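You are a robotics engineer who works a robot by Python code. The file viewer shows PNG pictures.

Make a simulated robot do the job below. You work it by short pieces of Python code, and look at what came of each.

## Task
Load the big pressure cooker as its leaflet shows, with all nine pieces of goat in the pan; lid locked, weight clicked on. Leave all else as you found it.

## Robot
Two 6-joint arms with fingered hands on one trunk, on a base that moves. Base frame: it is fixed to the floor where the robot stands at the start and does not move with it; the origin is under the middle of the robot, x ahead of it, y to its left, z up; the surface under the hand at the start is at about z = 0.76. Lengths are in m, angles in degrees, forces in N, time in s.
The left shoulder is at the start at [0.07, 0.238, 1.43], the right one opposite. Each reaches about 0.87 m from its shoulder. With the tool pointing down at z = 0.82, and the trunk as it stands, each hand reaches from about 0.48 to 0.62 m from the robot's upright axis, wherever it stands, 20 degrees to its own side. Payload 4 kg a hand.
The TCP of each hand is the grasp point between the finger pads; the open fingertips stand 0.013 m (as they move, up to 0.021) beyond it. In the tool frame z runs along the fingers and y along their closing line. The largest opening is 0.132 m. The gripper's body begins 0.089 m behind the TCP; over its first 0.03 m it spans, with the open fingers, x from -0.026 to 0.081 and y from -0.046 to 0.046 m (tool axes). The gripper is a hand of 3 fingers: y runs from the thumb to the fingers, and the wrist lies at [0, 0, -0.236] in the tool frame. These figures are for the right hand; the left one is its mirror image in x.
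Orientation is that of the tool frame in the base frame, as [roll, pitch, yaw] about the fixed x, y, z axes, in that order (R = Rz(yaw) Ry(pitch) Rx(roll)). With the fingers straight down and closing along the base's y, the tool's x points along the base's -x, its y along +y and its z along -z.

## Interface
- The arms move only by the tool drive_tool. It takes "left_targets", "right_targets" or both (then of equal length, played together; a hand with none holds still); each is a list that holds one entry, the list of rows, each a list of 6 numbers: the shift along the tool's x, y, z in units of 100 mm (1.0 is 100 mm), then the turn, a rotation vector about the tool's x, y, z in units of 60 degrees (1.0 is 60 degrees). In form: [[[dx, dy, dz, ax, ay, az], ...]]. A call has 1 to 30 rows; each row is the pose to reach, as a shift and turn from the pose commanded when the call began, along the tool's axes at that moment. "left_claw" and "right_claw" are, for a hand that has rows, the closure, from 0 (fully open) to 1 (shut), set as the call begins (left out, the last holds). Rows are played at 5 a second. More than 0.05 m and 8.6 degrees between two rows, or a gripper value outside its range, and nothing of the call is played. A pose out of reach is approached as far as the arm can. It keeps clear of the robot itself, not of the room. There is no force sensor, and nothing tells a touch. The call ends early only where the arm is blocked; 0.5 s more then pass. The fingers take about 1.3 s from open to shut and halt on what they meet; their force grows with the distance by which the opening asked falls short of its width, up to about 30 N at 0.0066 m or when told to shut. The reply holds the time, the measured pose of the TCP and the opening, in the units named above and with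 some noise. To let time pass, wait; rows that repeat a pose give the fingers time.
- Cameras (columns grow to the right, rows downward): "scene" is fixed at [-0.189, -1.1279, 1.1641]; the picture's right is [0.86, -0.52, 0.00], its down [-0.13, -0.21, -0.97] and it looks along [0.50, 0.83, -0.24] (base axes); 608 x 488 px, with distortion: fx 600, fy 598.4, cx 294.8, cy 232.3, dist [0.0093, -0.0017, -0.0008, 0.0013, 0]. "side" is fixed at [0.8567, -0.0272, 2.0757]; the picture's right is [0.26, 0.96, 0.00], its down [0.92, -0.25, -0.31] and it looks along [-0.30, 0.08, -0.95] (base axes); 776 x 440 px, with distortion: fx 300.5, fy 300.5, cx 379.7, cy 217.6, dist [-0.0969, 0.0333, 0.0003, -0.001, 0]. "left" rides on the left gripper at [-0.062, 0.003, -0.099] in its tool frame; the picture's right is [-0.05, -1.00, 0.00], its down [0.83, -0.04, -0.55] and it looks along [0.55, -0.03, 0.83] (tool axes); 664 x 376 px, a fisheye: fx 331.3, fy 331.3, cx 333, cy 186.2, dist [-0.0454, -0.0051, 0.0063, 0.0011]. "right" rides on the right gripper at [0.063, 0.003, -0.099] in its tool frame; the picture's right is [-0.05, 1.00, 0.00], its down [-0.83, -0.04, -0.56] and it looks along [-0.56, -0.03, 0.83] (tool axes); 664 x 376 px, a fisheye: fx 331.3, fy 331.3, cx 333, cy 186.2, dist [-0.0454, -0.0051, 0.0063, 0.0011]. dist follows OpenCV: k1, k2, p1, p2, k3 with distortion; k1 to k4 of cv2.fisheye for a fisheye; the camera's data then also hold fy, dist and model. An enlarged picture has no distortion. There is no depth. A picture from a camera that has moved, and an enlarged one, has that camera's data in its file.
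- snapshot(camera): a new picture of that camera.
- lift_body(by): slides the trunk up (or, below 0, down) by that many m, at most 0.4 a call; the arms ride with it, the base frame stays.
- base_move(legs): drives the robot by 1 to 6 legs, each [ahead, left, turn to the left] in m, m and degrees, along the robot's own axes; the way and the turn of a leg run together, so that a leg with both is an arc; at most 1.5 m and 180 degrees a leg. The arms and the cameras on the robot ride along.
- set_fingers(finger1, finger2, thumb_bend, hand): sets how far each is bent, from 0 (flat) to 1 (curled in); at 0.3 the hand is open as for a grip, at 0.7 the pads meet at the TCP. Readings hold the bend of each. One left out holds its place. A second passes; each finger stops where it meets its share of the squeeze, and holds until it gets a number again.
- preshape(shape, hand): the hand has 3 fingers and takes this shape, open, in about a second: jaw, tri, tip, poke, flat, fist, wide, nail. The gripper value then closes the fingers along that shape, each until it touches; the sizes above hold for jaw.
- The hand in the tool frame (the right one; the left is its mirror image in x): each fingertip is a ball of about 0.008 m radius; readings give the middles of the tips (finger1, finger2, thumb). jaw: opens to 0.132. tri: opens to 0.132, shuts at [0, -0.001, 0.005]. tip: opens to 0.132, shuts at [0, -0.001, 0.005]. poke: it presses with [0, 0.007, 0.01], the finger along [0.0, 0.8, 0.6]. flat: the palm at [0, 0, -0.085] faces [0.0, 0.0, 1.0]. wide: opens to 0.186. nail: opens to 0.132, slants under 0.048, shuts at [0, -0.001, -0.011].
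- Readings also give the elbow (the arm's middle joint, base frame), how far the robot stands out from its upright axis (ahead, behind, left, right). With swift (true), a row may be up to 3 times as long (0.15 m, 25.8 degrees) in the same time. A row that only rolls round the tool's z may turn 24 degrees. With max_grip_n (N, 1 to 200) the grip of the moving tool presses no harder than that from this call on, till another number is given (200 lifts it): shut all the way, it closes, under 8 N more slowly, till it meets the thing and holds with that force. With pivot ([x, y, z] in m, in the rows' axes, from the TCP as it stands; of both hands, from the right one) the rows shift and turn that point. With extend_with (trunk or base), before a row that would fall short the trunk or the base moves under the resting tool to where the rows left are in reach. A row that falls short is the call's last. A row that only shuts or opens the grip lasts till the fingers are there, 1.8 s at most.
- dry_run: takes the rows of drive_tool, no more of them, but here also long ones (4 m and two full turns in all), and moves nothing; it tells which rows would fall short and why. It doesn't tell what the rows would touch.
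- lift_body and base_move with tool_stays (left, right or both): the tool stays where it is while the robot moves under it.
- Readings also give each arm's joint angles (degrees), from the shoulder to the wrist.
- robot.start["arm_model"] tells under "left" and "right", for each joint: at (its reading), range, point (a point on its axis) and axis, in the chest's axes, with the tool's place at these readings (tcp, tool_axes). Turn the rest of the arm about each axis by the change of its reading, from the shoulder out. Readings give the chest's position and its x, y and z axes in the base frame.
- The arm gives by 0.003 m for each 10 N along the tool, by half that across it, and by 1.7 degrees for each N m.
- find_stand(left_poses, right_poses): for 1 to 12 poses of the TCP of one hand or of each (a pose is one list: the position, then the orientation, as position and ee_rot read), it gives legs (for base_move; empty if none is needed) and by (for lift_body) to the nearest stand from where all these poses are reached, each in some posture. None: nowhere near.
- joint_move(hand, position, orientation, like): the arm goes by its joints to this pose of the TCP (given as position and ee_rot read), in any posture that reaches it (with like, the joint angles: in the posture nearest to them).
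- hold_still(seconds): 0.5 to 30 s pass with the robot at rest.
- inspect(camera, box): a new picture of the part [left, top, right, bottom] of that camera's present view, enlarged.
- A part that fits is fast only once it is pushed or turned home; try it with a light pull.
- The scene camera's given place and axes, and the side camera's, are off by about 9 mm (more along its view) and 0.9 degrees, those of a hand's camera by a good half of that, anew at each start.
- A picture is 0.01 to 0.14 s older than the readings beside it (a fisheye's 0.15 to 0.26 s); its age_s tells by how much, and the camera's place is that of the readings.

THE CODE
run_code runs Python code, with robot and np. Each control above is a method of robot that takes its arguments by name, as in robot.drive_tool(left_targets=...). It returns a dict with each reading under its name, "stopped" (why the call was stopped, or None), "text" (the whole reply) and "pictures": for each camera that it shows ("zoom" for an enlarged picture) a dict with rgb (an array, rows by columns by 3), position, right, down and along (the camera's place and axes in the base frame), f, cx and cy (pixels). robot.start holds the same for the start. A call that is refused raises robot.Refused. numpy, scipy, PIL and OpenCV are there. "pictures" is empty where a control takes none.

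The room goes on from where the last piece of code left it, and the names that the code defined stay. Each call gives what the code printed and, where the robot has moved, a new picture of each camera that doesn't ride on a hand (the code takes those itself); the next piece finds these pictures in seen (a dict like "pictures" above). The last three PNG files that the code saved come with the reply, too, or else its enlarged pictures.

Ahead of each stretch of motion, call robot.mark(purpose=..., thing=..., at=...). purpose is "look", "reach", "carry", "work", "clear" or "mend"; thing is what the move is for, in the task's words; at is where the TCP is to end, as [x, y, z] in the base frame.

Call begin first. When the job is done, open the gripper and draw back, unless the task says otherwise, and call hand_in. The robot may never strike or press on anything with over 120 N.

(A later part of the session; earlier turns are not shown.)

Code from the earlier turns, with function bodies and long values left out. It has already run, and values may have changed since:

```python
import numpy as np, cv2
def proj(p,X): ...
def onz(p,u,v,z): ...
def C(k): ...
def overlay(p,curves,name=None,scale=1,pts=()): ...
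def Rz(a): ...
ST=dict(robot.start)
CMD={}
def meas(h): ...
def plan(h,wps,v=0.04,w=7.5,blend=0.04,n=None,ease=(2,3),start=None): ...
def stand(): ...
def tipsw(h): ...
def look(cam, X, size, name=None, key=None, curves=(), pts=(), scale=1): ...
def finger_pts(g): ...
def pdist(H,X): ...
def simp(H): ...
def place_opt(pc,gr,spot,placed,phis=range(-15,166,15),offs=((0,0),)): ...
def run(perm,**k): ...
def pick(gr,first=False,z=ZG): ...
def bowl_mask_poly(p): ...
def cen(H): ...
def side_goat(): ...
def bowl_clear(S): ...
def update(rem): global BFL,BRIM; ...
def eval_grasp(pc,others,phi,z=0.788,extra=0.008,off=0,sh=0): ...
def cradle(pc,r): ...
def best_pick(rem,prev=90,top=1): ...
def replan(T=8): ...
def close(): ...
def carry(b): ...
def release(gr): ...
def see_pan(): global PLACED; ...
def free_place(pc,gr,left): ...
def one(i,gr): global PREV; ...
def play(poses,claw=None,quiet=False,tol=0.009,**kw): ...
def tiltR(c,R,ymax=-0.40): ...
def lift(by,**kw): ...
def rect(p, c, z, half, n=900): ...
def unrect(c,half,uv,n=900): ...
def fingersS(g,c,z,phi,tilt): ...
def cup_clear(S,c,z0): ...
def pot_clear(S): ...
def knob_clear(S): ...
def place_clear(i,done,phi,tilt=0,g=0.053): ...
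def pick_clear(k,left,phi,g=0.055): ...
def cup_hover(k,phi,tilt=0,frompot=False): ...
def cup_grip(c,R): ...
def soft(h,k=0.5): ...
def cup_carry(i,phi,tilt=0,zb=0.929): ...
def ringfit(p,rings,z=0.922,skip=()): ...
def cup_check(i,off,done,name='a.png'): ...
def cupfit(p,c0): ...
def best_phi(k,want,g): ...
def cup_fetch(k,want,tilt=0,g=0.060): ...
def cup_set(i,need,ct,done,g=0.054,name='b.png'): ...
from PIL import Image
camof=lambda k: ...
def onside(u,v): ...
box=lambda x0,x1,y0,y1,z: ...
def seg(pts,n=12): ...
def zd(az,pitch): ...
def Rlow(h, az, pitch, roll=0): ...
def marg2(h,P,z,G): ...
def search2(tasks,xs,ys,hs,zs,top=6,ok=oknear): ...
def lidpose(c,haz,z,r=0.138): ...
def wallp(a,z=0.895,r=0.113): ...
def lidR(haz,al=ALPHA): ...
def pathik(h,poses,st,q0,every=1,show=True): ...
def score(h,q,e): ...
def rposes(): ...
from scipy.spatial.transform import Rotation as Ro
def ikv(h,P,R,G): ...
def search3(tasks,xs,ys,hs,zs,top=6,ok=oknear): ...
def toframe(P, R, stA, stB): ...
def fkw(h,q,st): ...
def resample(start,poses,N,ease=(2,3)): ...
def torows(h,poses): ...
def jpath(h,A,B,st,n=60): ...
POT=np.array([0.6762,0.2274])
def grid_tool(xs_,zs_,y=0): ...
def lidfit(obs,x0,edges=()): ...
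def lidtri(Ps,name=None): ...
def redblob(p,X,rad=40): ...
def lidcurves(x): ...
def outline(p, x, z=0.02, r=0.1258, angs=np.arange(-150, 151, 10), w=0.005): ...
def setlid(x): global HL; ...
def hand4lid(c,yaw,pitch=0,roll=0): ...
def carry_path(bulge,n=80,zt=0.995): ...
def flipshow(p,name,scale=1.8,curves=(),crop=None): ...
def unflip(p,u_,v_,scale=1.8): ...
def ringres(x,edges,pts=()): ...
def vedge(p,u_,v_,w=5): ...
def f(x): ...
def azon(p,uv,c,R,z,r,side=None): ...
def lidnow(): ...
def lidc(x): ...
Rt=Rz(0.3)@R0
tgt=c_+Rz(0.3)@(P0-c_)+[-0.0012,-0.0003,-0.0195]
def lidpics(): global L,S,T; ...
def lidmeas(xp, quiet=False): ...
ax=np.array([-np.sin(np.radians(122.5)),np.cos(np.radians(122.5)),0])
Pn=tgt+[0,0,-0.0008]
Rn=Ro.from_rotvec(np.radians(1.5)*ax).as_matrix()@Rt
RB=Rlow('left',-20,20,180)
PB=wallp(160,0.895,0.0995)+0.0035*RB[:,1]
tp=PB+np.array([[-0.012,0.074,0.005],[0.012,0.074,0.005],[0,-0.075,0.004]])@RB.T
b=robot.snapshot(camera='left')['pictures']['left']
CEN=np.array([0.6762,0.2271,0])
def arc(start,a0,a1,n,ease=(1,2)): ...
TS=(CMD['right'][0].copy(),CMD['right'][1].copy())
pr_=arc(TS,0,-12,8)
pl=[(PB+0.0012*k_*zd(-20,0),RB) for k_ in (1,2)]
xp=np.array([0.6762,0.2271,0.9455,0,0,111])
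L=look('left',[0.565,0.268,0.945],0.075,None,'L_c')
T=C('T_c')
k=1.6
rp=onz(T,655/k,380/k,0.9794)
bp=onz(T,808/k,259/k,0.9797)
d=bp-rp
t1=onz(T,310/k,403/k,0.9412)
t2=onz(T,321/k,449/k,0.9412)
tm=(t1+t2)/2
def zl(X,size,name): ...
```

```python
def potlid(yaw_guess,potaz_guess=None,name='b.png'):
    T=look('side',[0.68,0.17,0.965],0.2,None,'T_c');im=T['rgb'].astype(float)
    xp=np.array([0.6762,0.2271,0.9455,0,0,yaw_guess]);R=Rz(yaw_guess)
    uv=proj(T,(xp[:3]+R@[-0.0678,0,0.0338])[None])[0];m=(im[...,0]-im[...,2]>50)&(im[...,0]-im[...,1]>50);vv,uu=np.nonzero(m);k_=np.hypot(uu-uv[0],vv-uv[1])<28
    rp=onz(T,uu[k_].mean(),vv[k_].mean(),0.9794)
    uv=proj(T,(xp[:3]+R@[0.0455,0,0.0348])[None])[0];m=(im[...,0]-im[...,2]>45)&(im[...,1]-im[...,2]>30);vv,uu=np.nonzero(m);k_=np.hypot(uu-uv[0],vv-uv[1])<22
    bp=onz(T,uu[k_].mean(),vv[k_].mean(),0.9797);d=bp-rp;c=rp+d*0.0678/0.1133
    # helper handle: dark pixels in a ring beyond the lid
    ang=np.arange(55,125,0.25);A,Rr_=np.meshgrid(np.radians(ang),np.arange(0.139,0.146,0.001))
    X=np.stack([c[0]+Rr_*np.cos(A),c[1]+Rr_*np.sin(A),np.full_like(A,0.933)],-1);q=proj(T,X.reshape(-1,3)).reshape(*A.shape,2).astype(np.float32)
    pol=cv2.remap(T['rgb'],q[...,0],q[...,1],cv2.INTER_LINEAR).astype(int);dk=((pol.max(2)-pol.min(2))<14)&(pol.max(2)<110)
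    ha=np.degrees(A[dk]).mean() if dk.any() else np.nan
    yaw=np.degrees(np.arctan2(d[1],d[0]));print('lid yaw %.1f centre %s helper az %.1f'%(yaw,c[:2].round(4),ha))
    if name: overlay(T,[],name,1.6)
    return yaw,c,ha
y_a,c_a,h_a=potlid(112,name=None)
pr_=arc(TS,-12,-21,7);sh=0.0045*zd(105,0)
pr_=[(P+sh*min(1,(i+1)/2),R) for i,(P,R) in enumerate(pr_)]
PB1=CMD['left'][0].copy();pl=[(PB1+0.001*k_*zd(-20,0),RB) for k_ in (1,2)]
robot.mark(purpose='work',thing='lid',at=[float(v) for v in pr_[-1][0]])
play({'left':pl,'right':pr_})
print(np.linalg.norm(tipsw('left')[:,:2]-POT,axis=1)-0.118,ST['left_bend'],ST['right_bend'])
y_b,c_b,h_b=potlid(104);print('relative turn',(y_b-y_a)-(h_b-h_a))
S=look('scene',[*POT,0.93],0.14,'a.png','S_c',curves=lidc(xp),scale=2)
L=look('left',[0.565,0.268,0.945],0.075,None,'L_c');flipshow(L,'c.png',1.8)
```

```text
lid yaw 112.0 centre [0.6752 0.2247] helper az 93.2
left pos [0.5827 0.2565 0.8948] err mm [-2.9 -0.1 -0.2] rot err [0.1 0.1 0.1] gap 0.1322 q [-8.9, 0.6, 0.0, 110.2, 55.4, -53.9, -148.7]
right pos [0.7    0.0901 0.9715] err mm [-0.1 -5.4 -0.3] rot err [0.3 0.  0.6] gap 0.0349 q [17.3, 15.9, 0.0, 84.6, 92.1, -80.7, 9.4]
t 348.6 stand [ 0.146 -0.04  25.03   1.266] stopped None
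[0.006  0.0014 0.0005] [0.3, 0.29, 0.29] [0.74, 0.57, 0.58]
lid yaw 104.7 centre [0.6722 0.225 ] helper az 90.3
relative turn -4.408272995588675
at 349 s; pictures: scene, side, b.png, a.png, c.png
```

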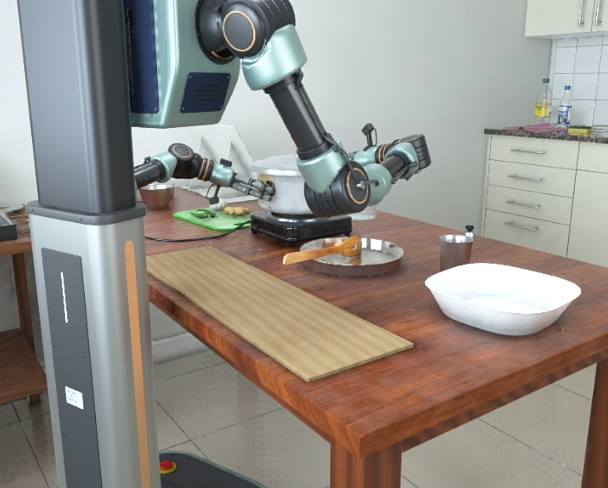

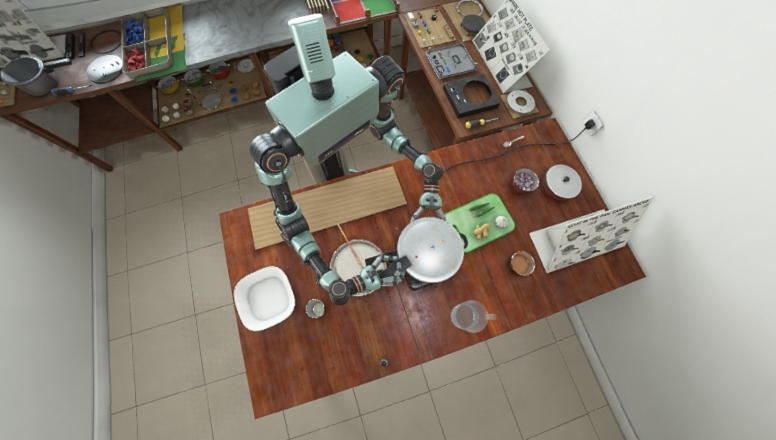

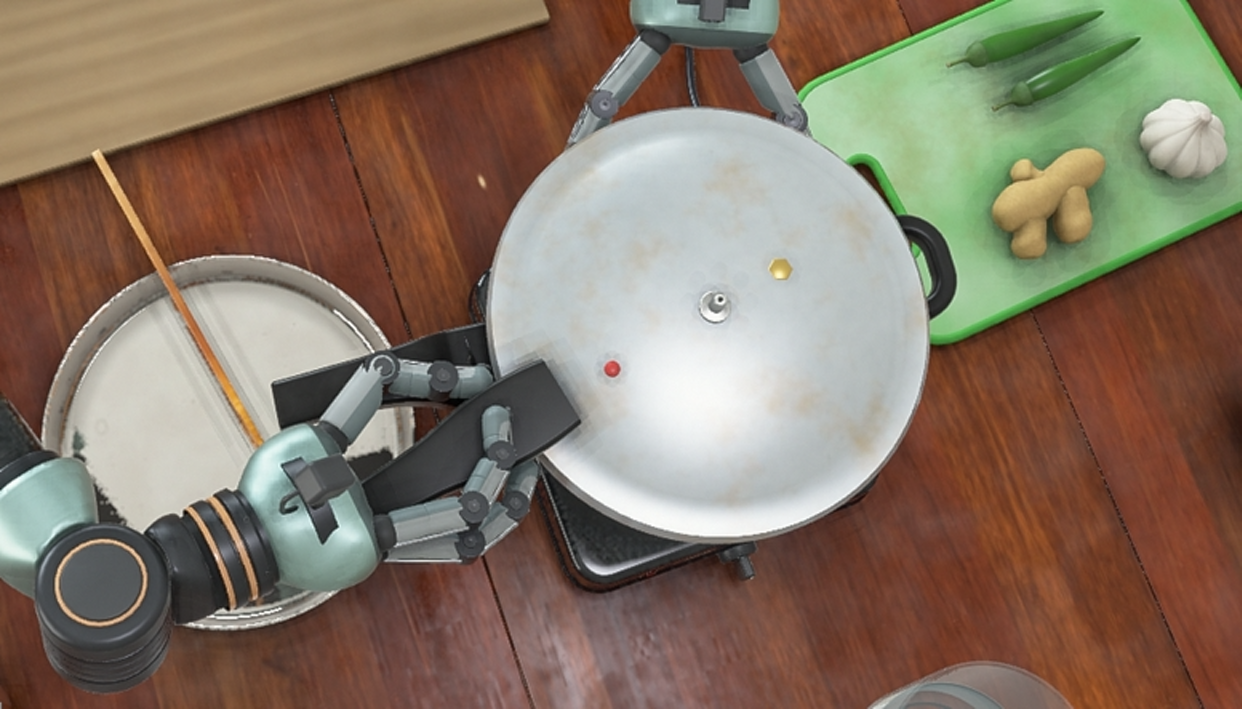

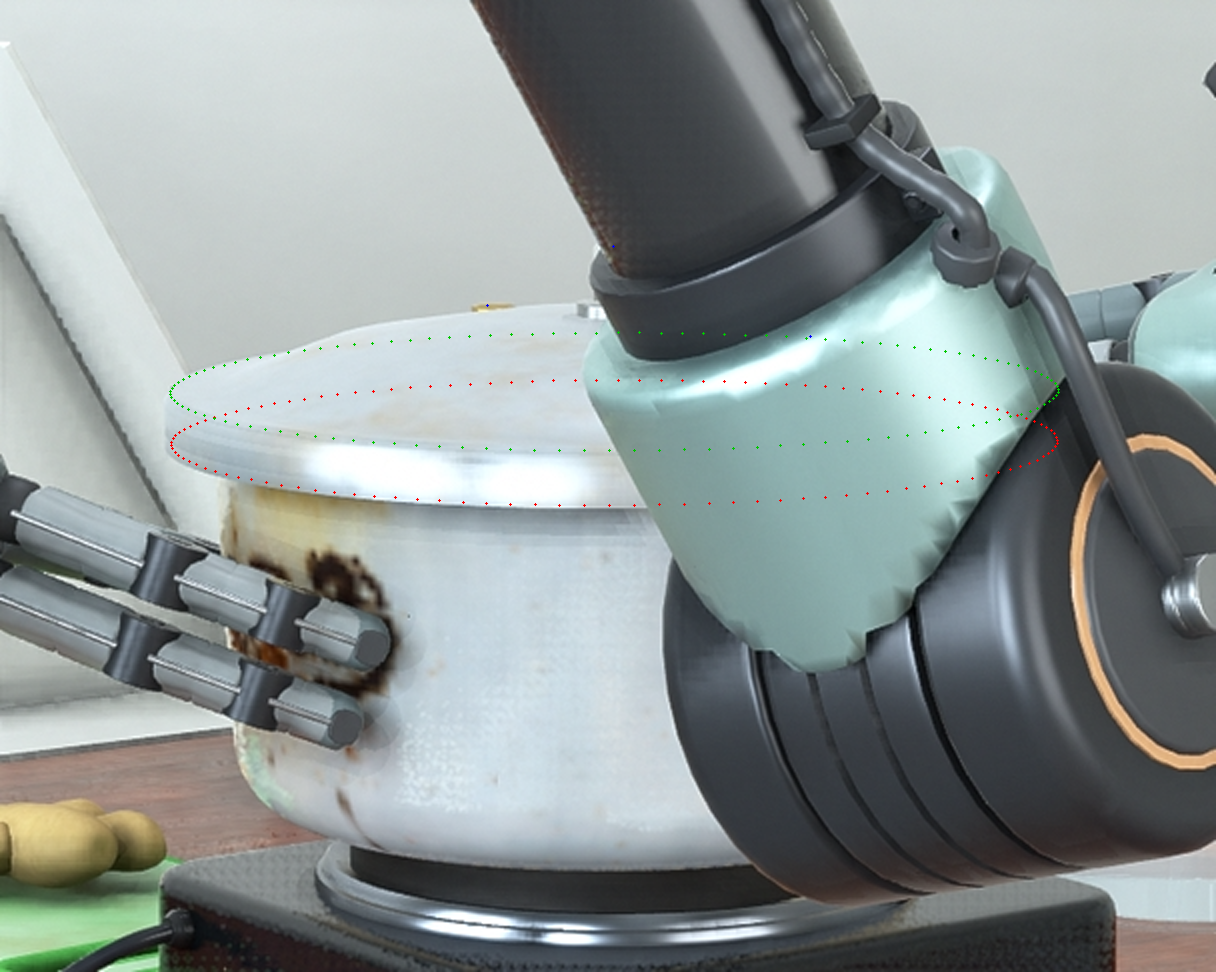

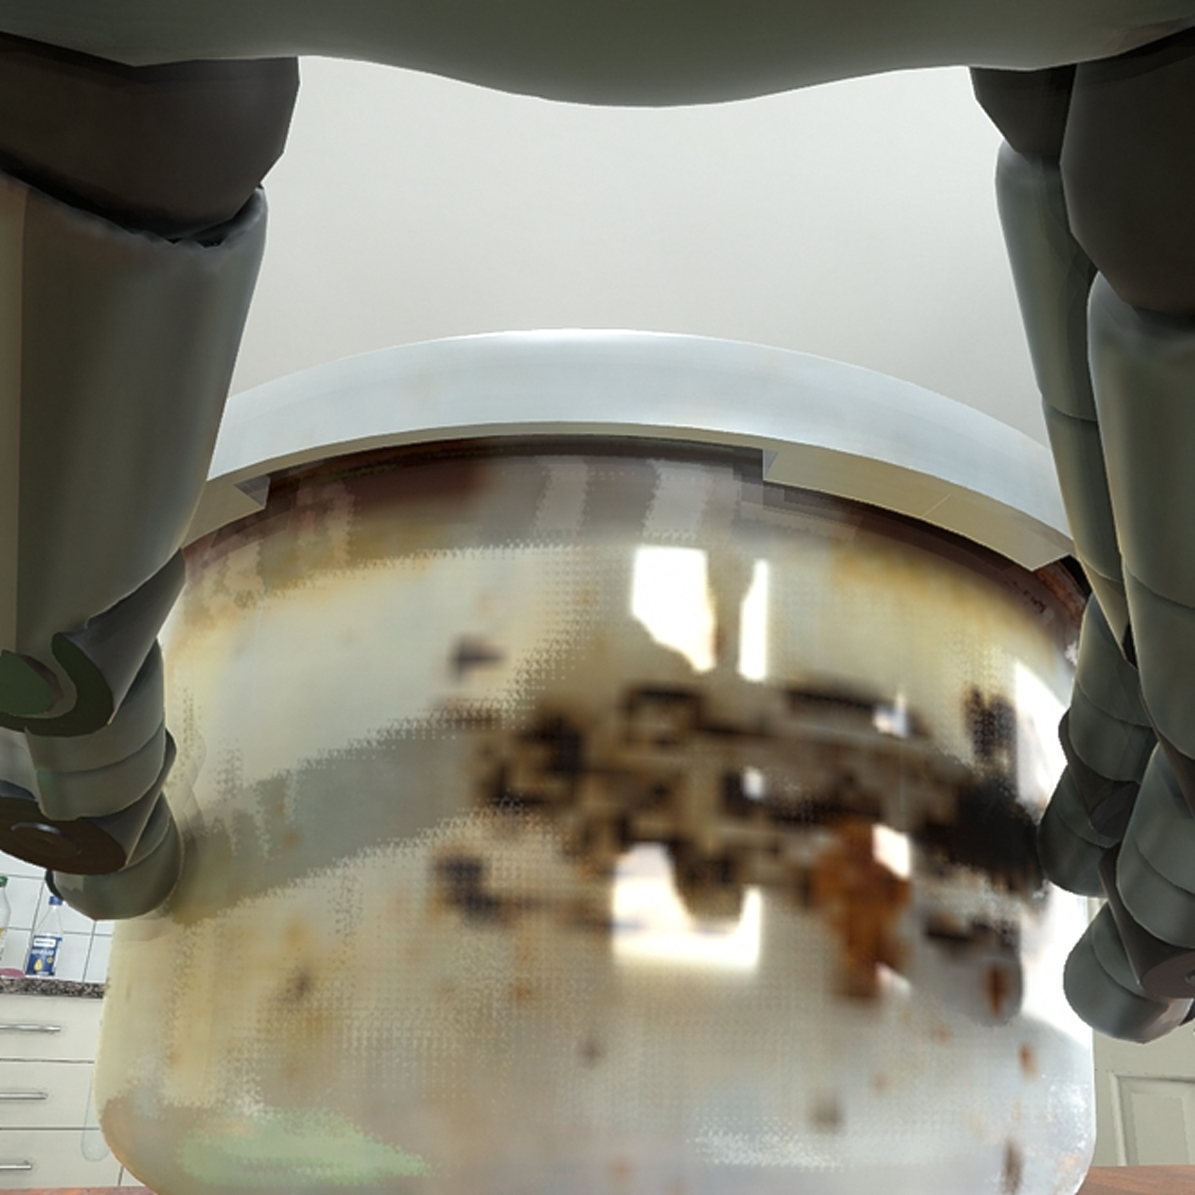

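```python
T=C('T_c');k=1.6
def handleaz(a,b,c):
    tm=(onz(T,a[0]/k,a[1]/k,0.9412)+onz(T,b[0]/k,b[1]/k,0.9412))/2;az=np.degrees(np.arctan2(tm[1]-c[1],tm[0]-c[0]));print('pot handle',tm.round(4),round(az,1));return az
handleaz((274,382),(280,428),(0.673,0.226))
pr_=arc(TS,-21,-31,9,ease=(3,2))
pr_=[(P+0.0055*zd(100,0)+[-0.001,0,0],R) for i,(P,R) in enumerate(pr_)]
PB2=CMD['left'][0].copy();pl=[(PB2+0.002*k_*zd(-10,0),RB) for k_ in (1,2)]
robot.mark(purpose='work',thing='lid',at=[float(v) for v in pr_[-1][0]])
play({'left':pl,'right':pr_},tol=0.012)
print(np.linalg.norm(tipsw('left')[:,:2]-POT,axis=1)-0.118,ST['left_bend'],ST['right_bend'])
y_c,c_c,h_c=potlid(95);print('relative turn',(y_c-y_b)-(h_c-h_b))
L=look('left',[0.565,0.268,0.945],0.075,None,'L_c');flipshow(L,'c.png',1.8)
Rr=look('right',CMD['right'][0]+[0,-0.02,0],0.12,'a.png','R_c',scale=1.4)
```

```text
pot handle [ 0.6526 -0.0251  0.9412] -94.7
left pos [0.5853 0.257  0.8942] err mm [-4.3  1.1 -0.8] rot err [ 0.2 -0.1 -0.5] gap 0.1321 q [-8.2, 0.9, 0.0, 109.4, 55.9, -54.3, -149.1]
right pos [0.6779 0.0878 0.9719] err mm [ 2.6 -6.5  0.1] rot err [0.4 0.2 0.5] gap 0.0337 q [5.8, 16.3, 0.0, 99.9, 88.0, -67.8, 16.7]
t 350.9 stand [ 0.145 -0.04  25.025  1.265] stopped None
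[ 0.004   0.0005 -0.0011] [0.3, 0.28, 0.29] [0.75, 0.56, 0.59]
lid yaw 95.3 centre [0.6719 0.2246] helper az 88.0
relative turn -7.159745272020615
at 351 s; pictures: scene, side, b.png, c.png, a.png
```

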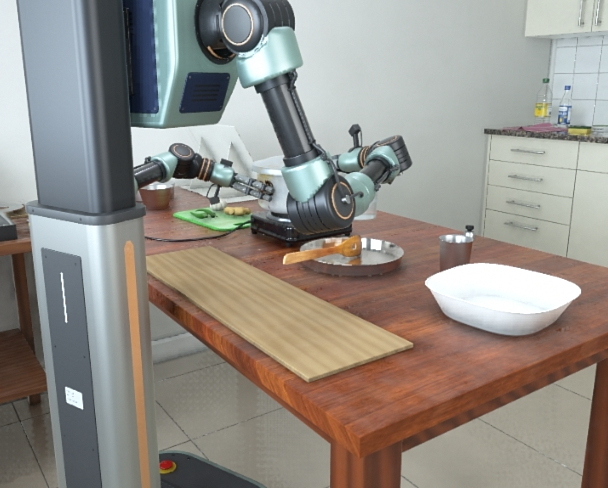

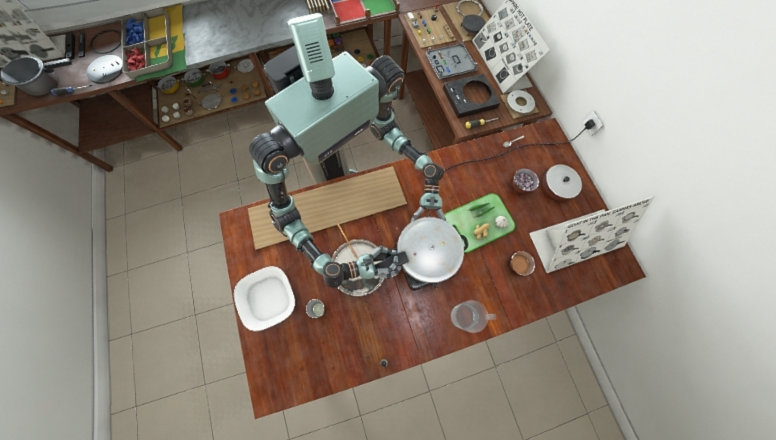

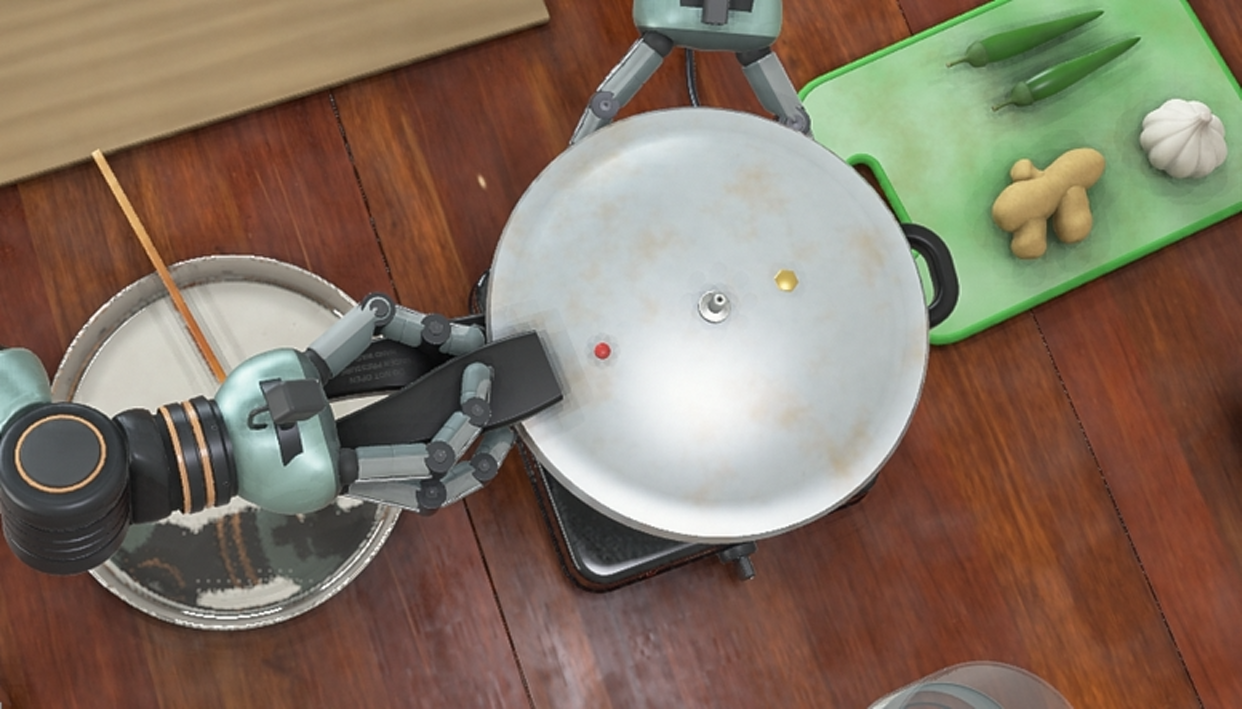

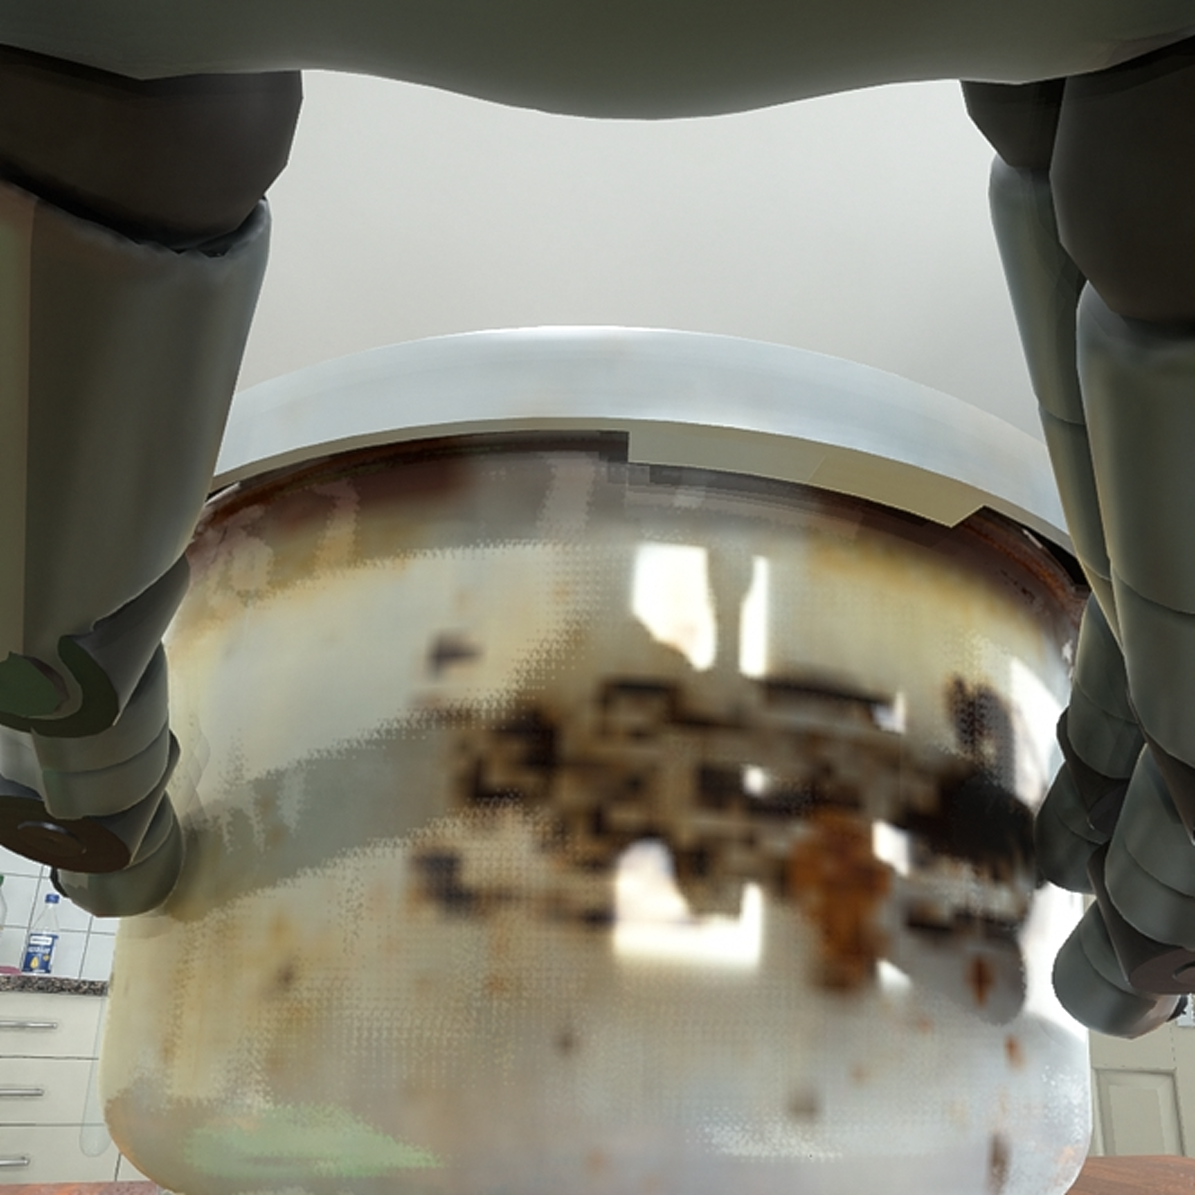

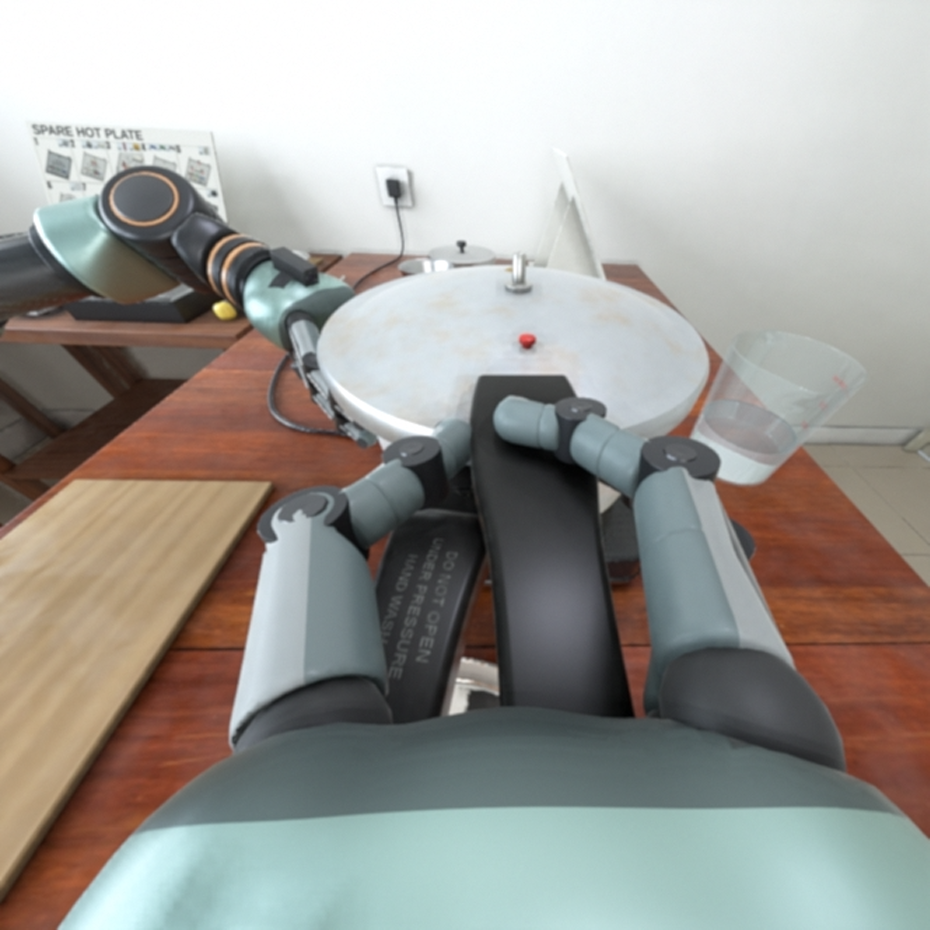

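```python
def turn(a0,a1,n,push=0.0):
    pr_=arc(TS,a0,a1,n,ease=(2,2));az0=122.5+a0
    pr_=[(P+0.0055*zd(122.5+a,0)*0.5+0.0055*zd(100,0)*0.5+[-0.001,0,0],R) for (P,R),a in zip(pr_,np.linspace(a0,a1,n))]
    ps={'right':pr_}
    if push: ps['left']=[(CMD['left'][0]+push*k_/2*zd(-10,0),RB) for k_ in (1,2)]
    robot.mark(purpose='work',thing='lid',at=[float(v) for v in pr_[-1][0]])
    play(ps,tol=0.013)
    print(np.linalg.norm(tipsw('left')[:,:2]-POT,axis=1)-0.118,ST['left_bend'],ST['right_bend'])
turn(-31,-44,10,0.0015)
y_d,c_d,h_d=potlid(83);print('relative turn',(y_d-y_c)-(h_d-h_c),'left to go',y_d-(83+h_d-h_c))
L=look('left',[0.565,0.268,0.945],0.075,None,'L_c');flipshow(L,'c.png',1.8)
Rr=look('right',CMD['right'][0]+[0,-0.02,0],0.12,'a.png','R_c',scale=1.4)
```

```text
right pos [0.6461 0.0923 0.9708] err mm [ 0.9 -5.3 -1. ] rot err [0.  0.1 0.1] gap 0.0345 q [-6.8, 10.6, 0.0, 115.1, 73.1, -55.8, 26.3]
left pos [0.5843 0.257  0.8948] err mm [-6.8  1.3 -0.2] rot err [ 0.1 -0.  -0.9] gap 0.131 q [-7.8, 1.2, 0.0, 109.1, 56.3, -54.6, -149.2]
t 353.4 stand [ 0.144 -0.04  25.025  1.266] stopped None
[ 0.0054 -0.001  -0.0017] [0.3, 0.3, 0.31] [0.75, 0.53, 0.6]
lid yaw 82.9 centre [0.6742 0.2246] helper az 85.6
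relative turn -9.94980565743316 left to go 2.333507606856841
at 353 s; pictures: scene, side, b.png, c.png, a.png
```

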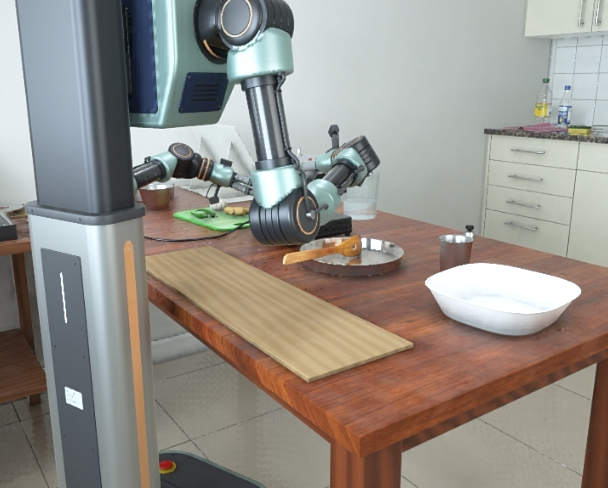

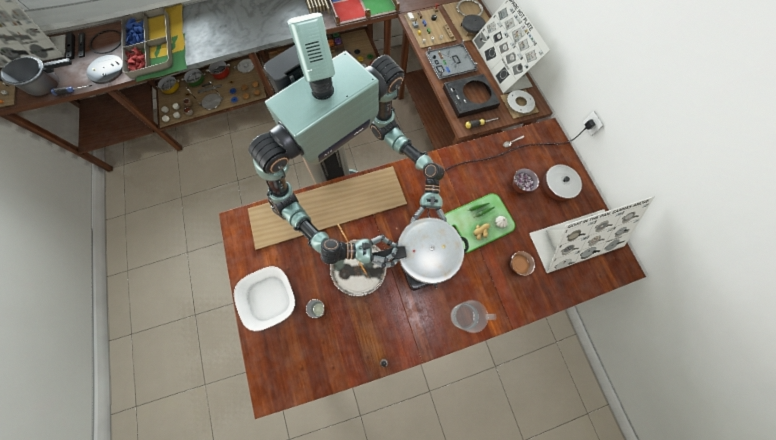

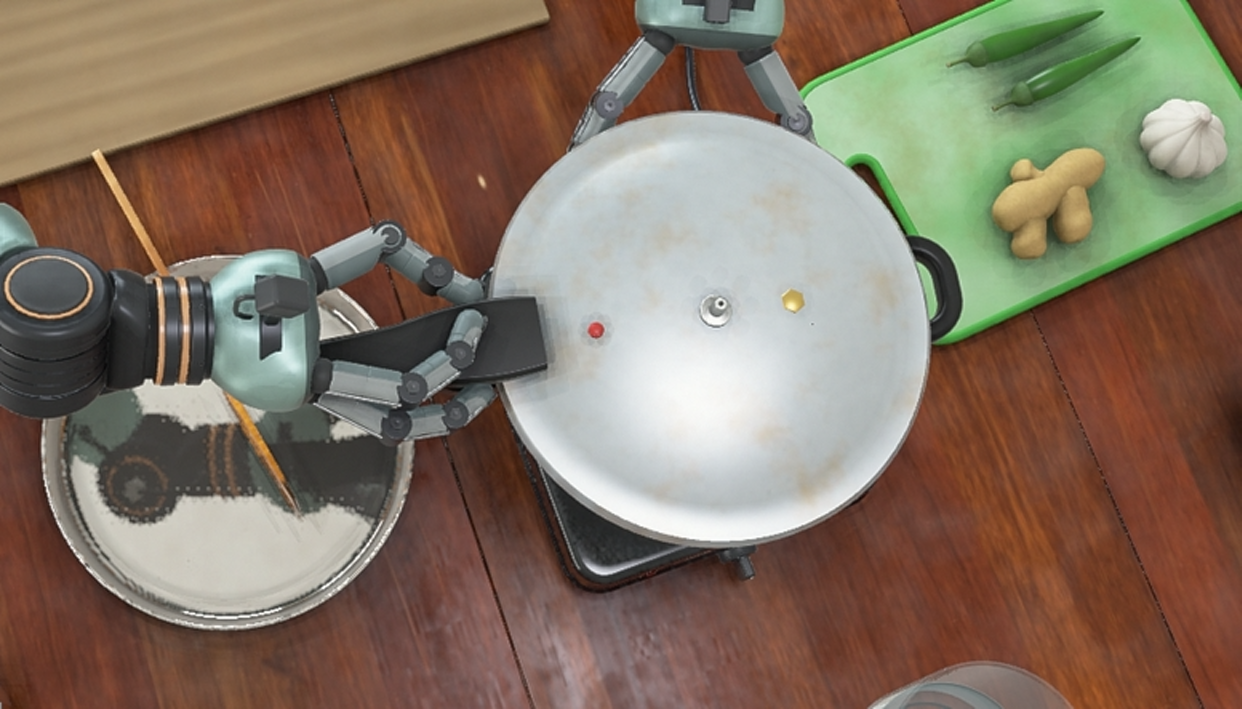

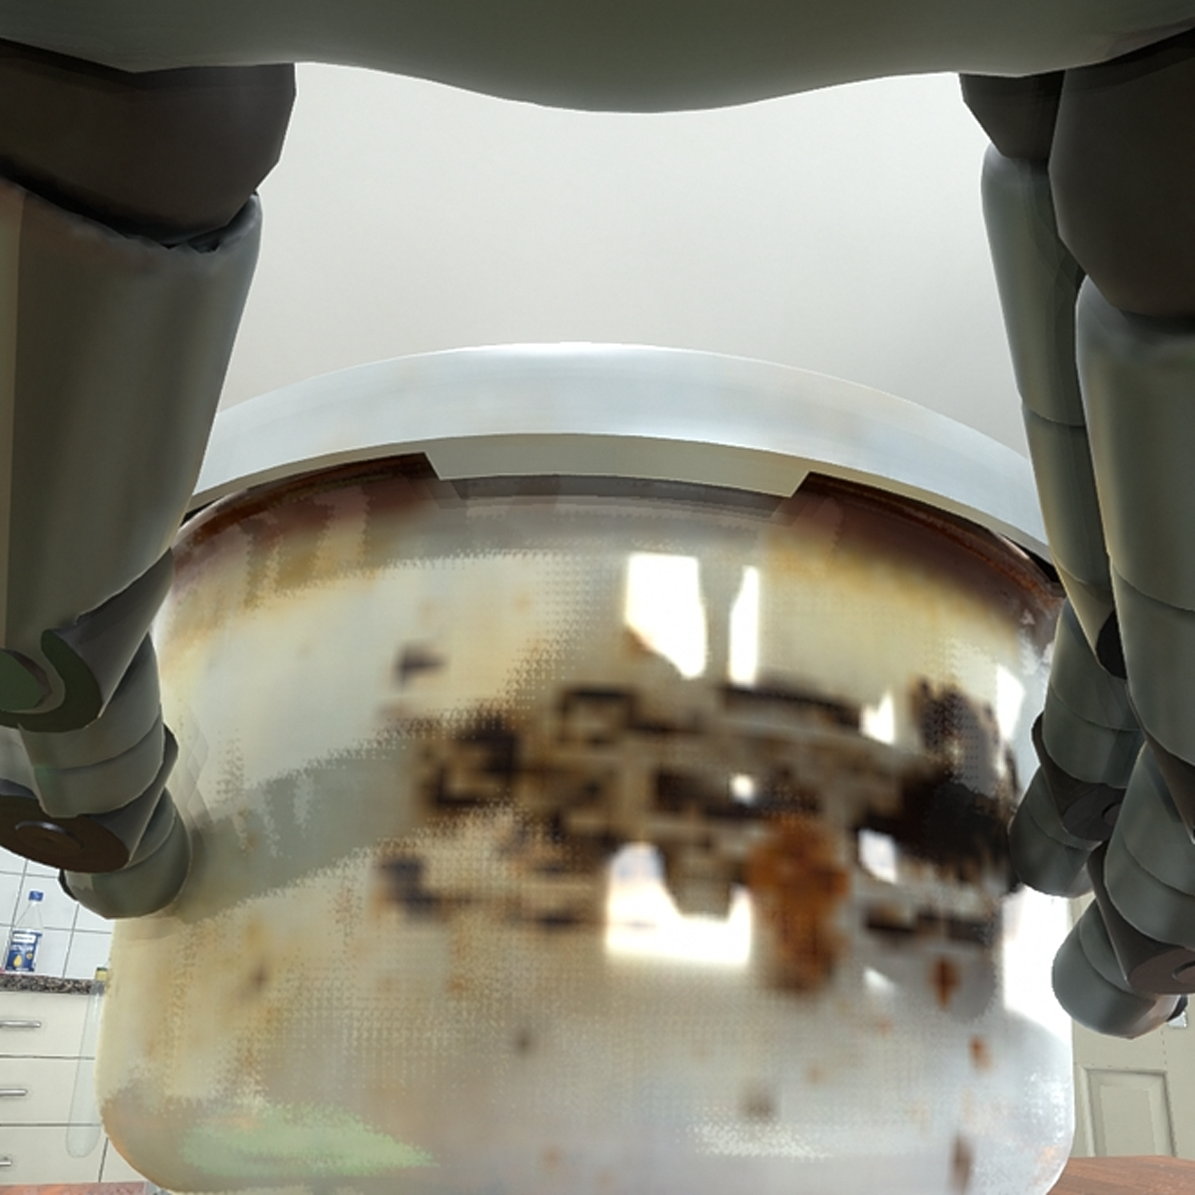

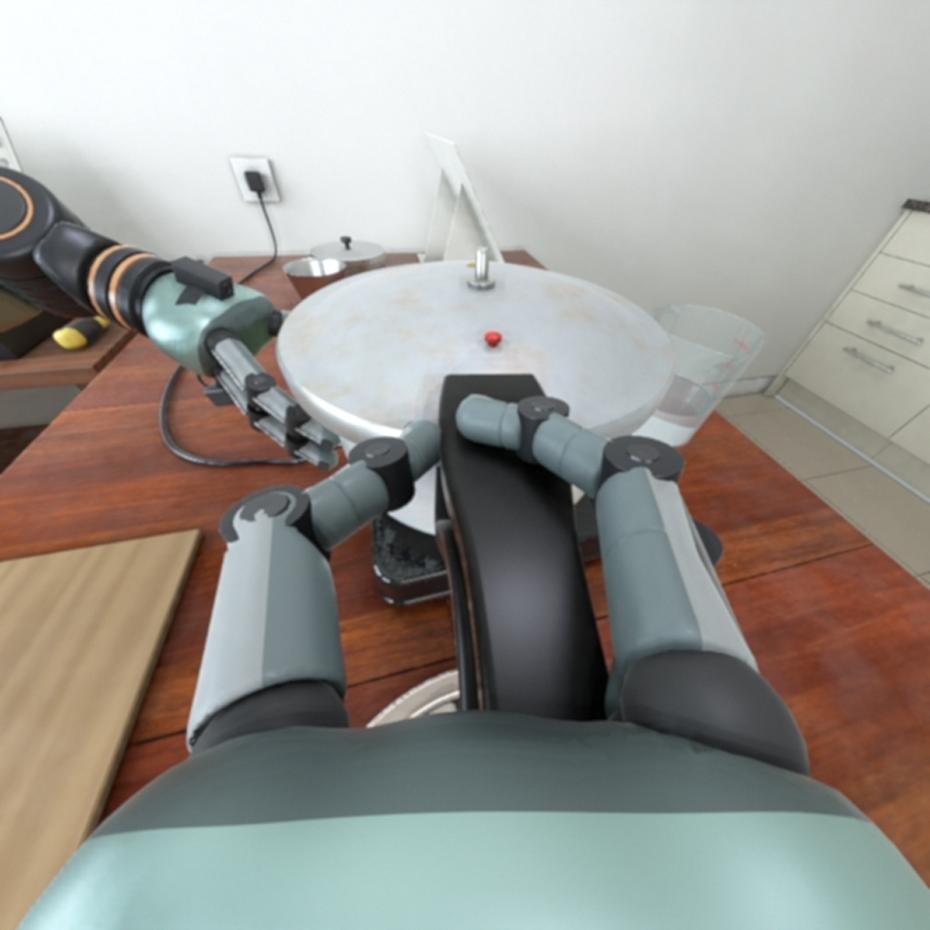

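```python
turn(-44,-47.5,4)
y_e,c_e,h_e=potlid(80);print('relative turn',(y_e-y_d)-(h_e-h_d),'left to go',y_e-(83+h_e-h_c))
L=look('left',[0.565,0.268,0.945],0.075,None,'L_c');flipshow(L,'c.png',1.8)
Rr=look('right',CMD['right'][0]+[0,-0.02,0],0.08,'a.png','R_c',scale=1.4)
```

```text
right pos [0.6392 0.0935 0.9712] err mm [ 2.  -6.1 -0.6] rot err [-0.  -0.  -0.4] gap 0.0335 q [-10.1, 7.3, 0.0, 118.7, 67.7, -53.6, 28.1]
t 354.7 stand [ 0.145 -0.04  25.017  1.265] stopped None
[ 0.0019 -0.0032 -0.003 ] [0.3, 0.3, 0.29] [0.75, 0.53, 0.61]
lid yaw 79.2 centre [0.6757 0.2241] helper az 82.2
relative turn -0.33036899973588163 left to go 2.0031386071209596
at 355 s; pictures: scene, side, b.png, c.png, a.png
```

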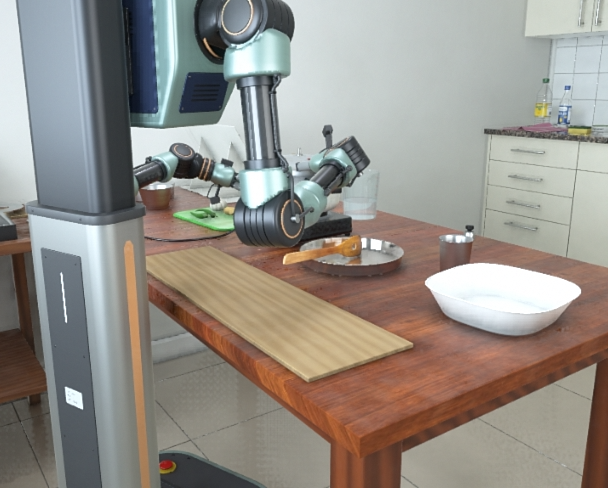

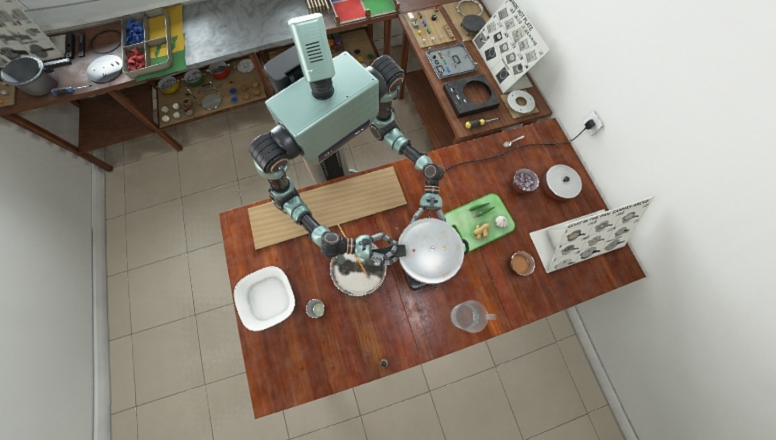

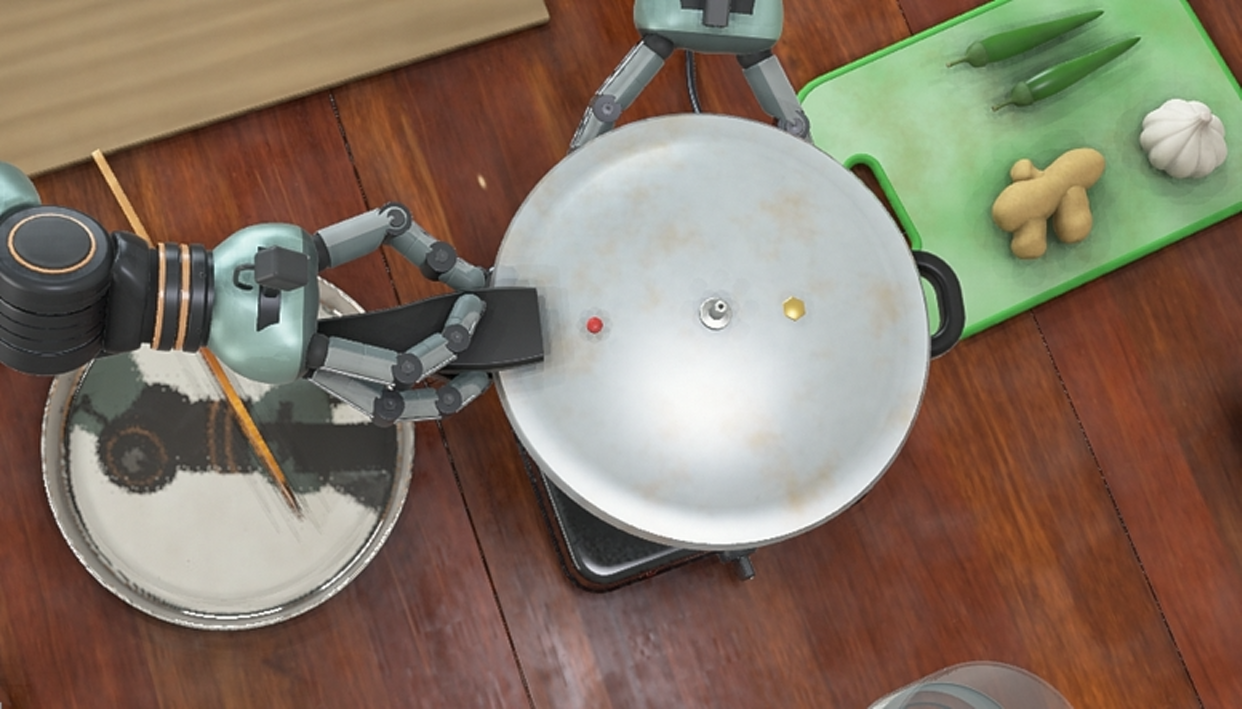

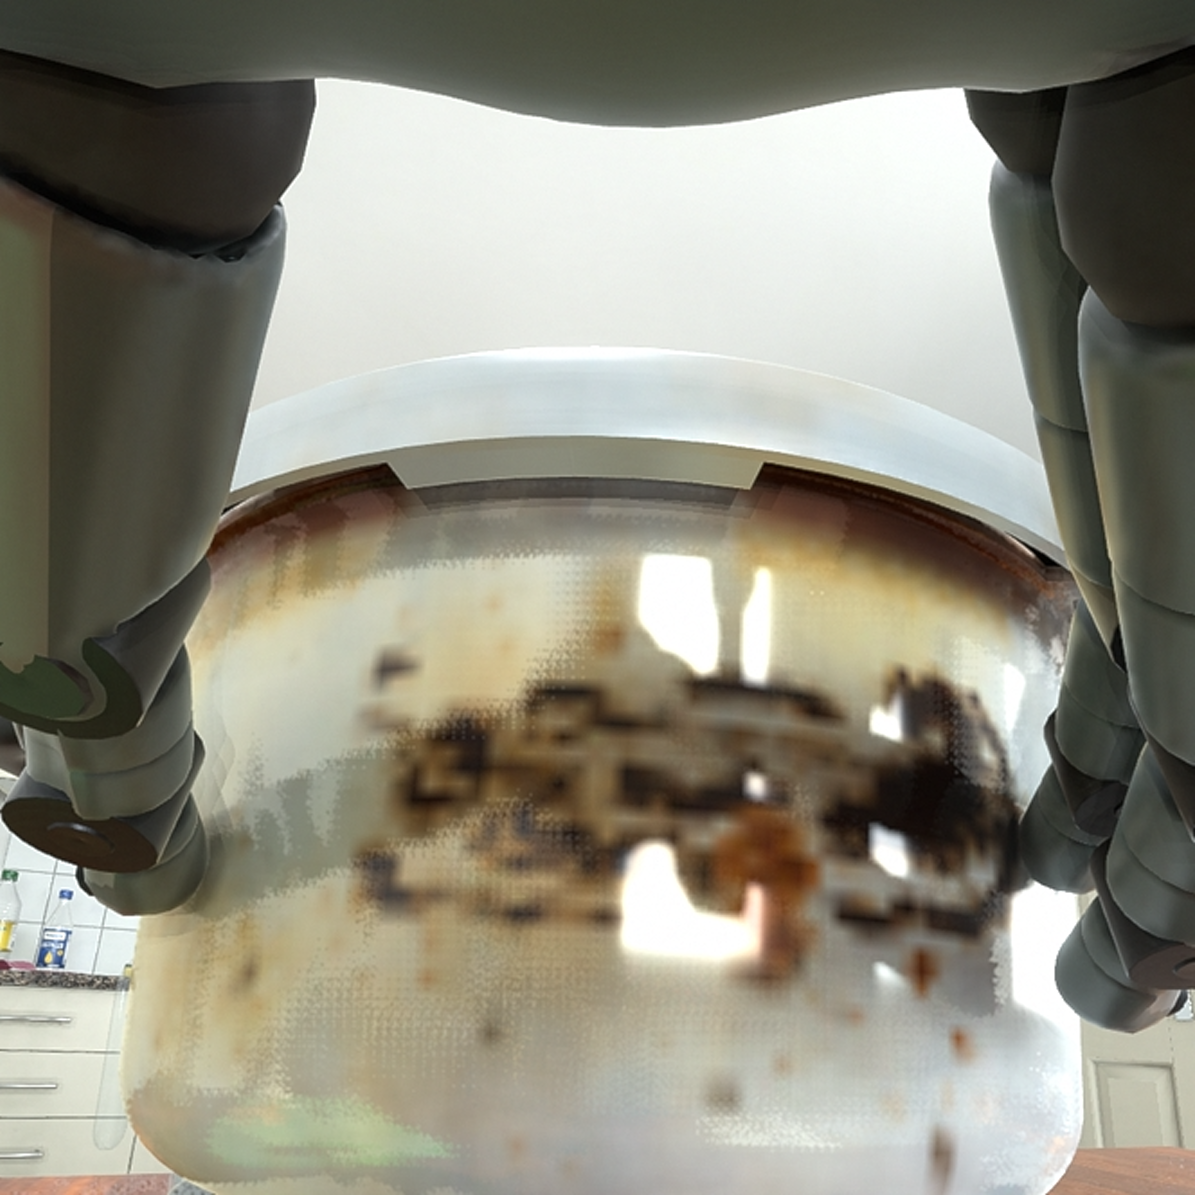

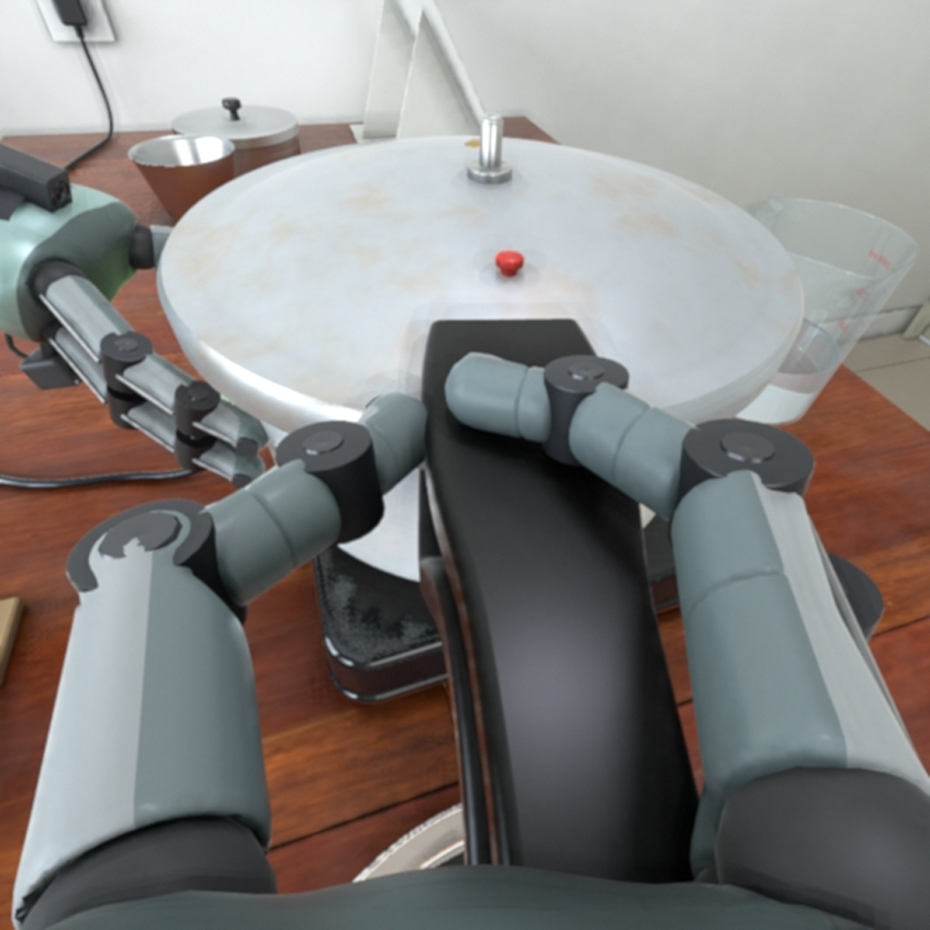

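```python
Pr,Rr_m=meas('right');Pl,_=meas('left')
robot.mark(purpose='clear',thing='lid',at=[float(v) for v in Pr])
pr_=plan('right',[(Pr+[0,0,0.0008],CMD['right'][1])],v=0.003,ease=(1,1));pl=plan('left',[(Pl-0.02*zd(-20,0),RB)],v=0.008,ease=(2,1))
play({'right':pr_,'left':pl},quiet=True,tol=0.012)
y_f,c_f,h_f=potlid(80,name=None)
ua=zd(y_f,0);ul=zd(y_f+90,0)
SQ=np.array([c_f[0],c_f[1],0.975])-0.208*ua+0.0045*ul;RS=Rlow('right',y_f,11)
st=np.array(stand());print(SQ,ikv('right',SQ,RS,st[None]))
robot.mark(purpose='clear',thing='lid',at=[float(v) for v in SQ])
pr_=[CMD['right']]*3+plan('right',[(SQ,RS)],v=0.016,w=2,ease=(2,2))
pl=plan('left',[(wallp(160,0.93,0.2),RB)],v=0.02,ease=(1,3))
play({'right':pr_,'left':pl},{'right':1-0.08/0.186})
y_g,c_g,h_g=potlid(80,name=None)
T=look('side',SQ+0.04*ua,0.085,'a.png','T_hh',scale=1.6)
Rr=look('right',SQ+0.02*ua,0.07,'b.png','R_c',scale=1.4)
L=look('left',SQ+0.03*ua+[0,0,-0.02],0.08,None,'L_c');flipshow(L,'c.png',1.5)
```

```text
lid yaw 79.2 centre [0.6756 0.224 ] helper az 82.1
[0.6321 0.0205 0.975 ] (array([[-16.1096,  31.9208,   0.    , 119.0485,  94.59  , -43.7086,  25.6454]]), array([24.9515]))
right pos [0.6315 0.0204 0.9747] err mm [-0.6 -0.1 -0.3] rot err [-0.1  0.1  0.1] gap 0.0804 q [-16.0, 31.9, 0.0, 119.1, 94.7, -43.8, 25.7]
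left pos [0.4885 0.2935 0.931 ] err mm [ 0.2 -2.3  1. ] rot err [ 0. -0. -0.] gap 0.1316 q [-22.5, 27.7, 0.0, 124.4, 71.1, -40.7, -138.6]
t 359.3 stand [ 0.145 -0.041 25.025  1.265] stopped None
lid yaw 79.2 centre [0.6756 0.224 ] helper az 82.2
at 359 s; pictures: scene, side, a.png, b.png, c.png
```

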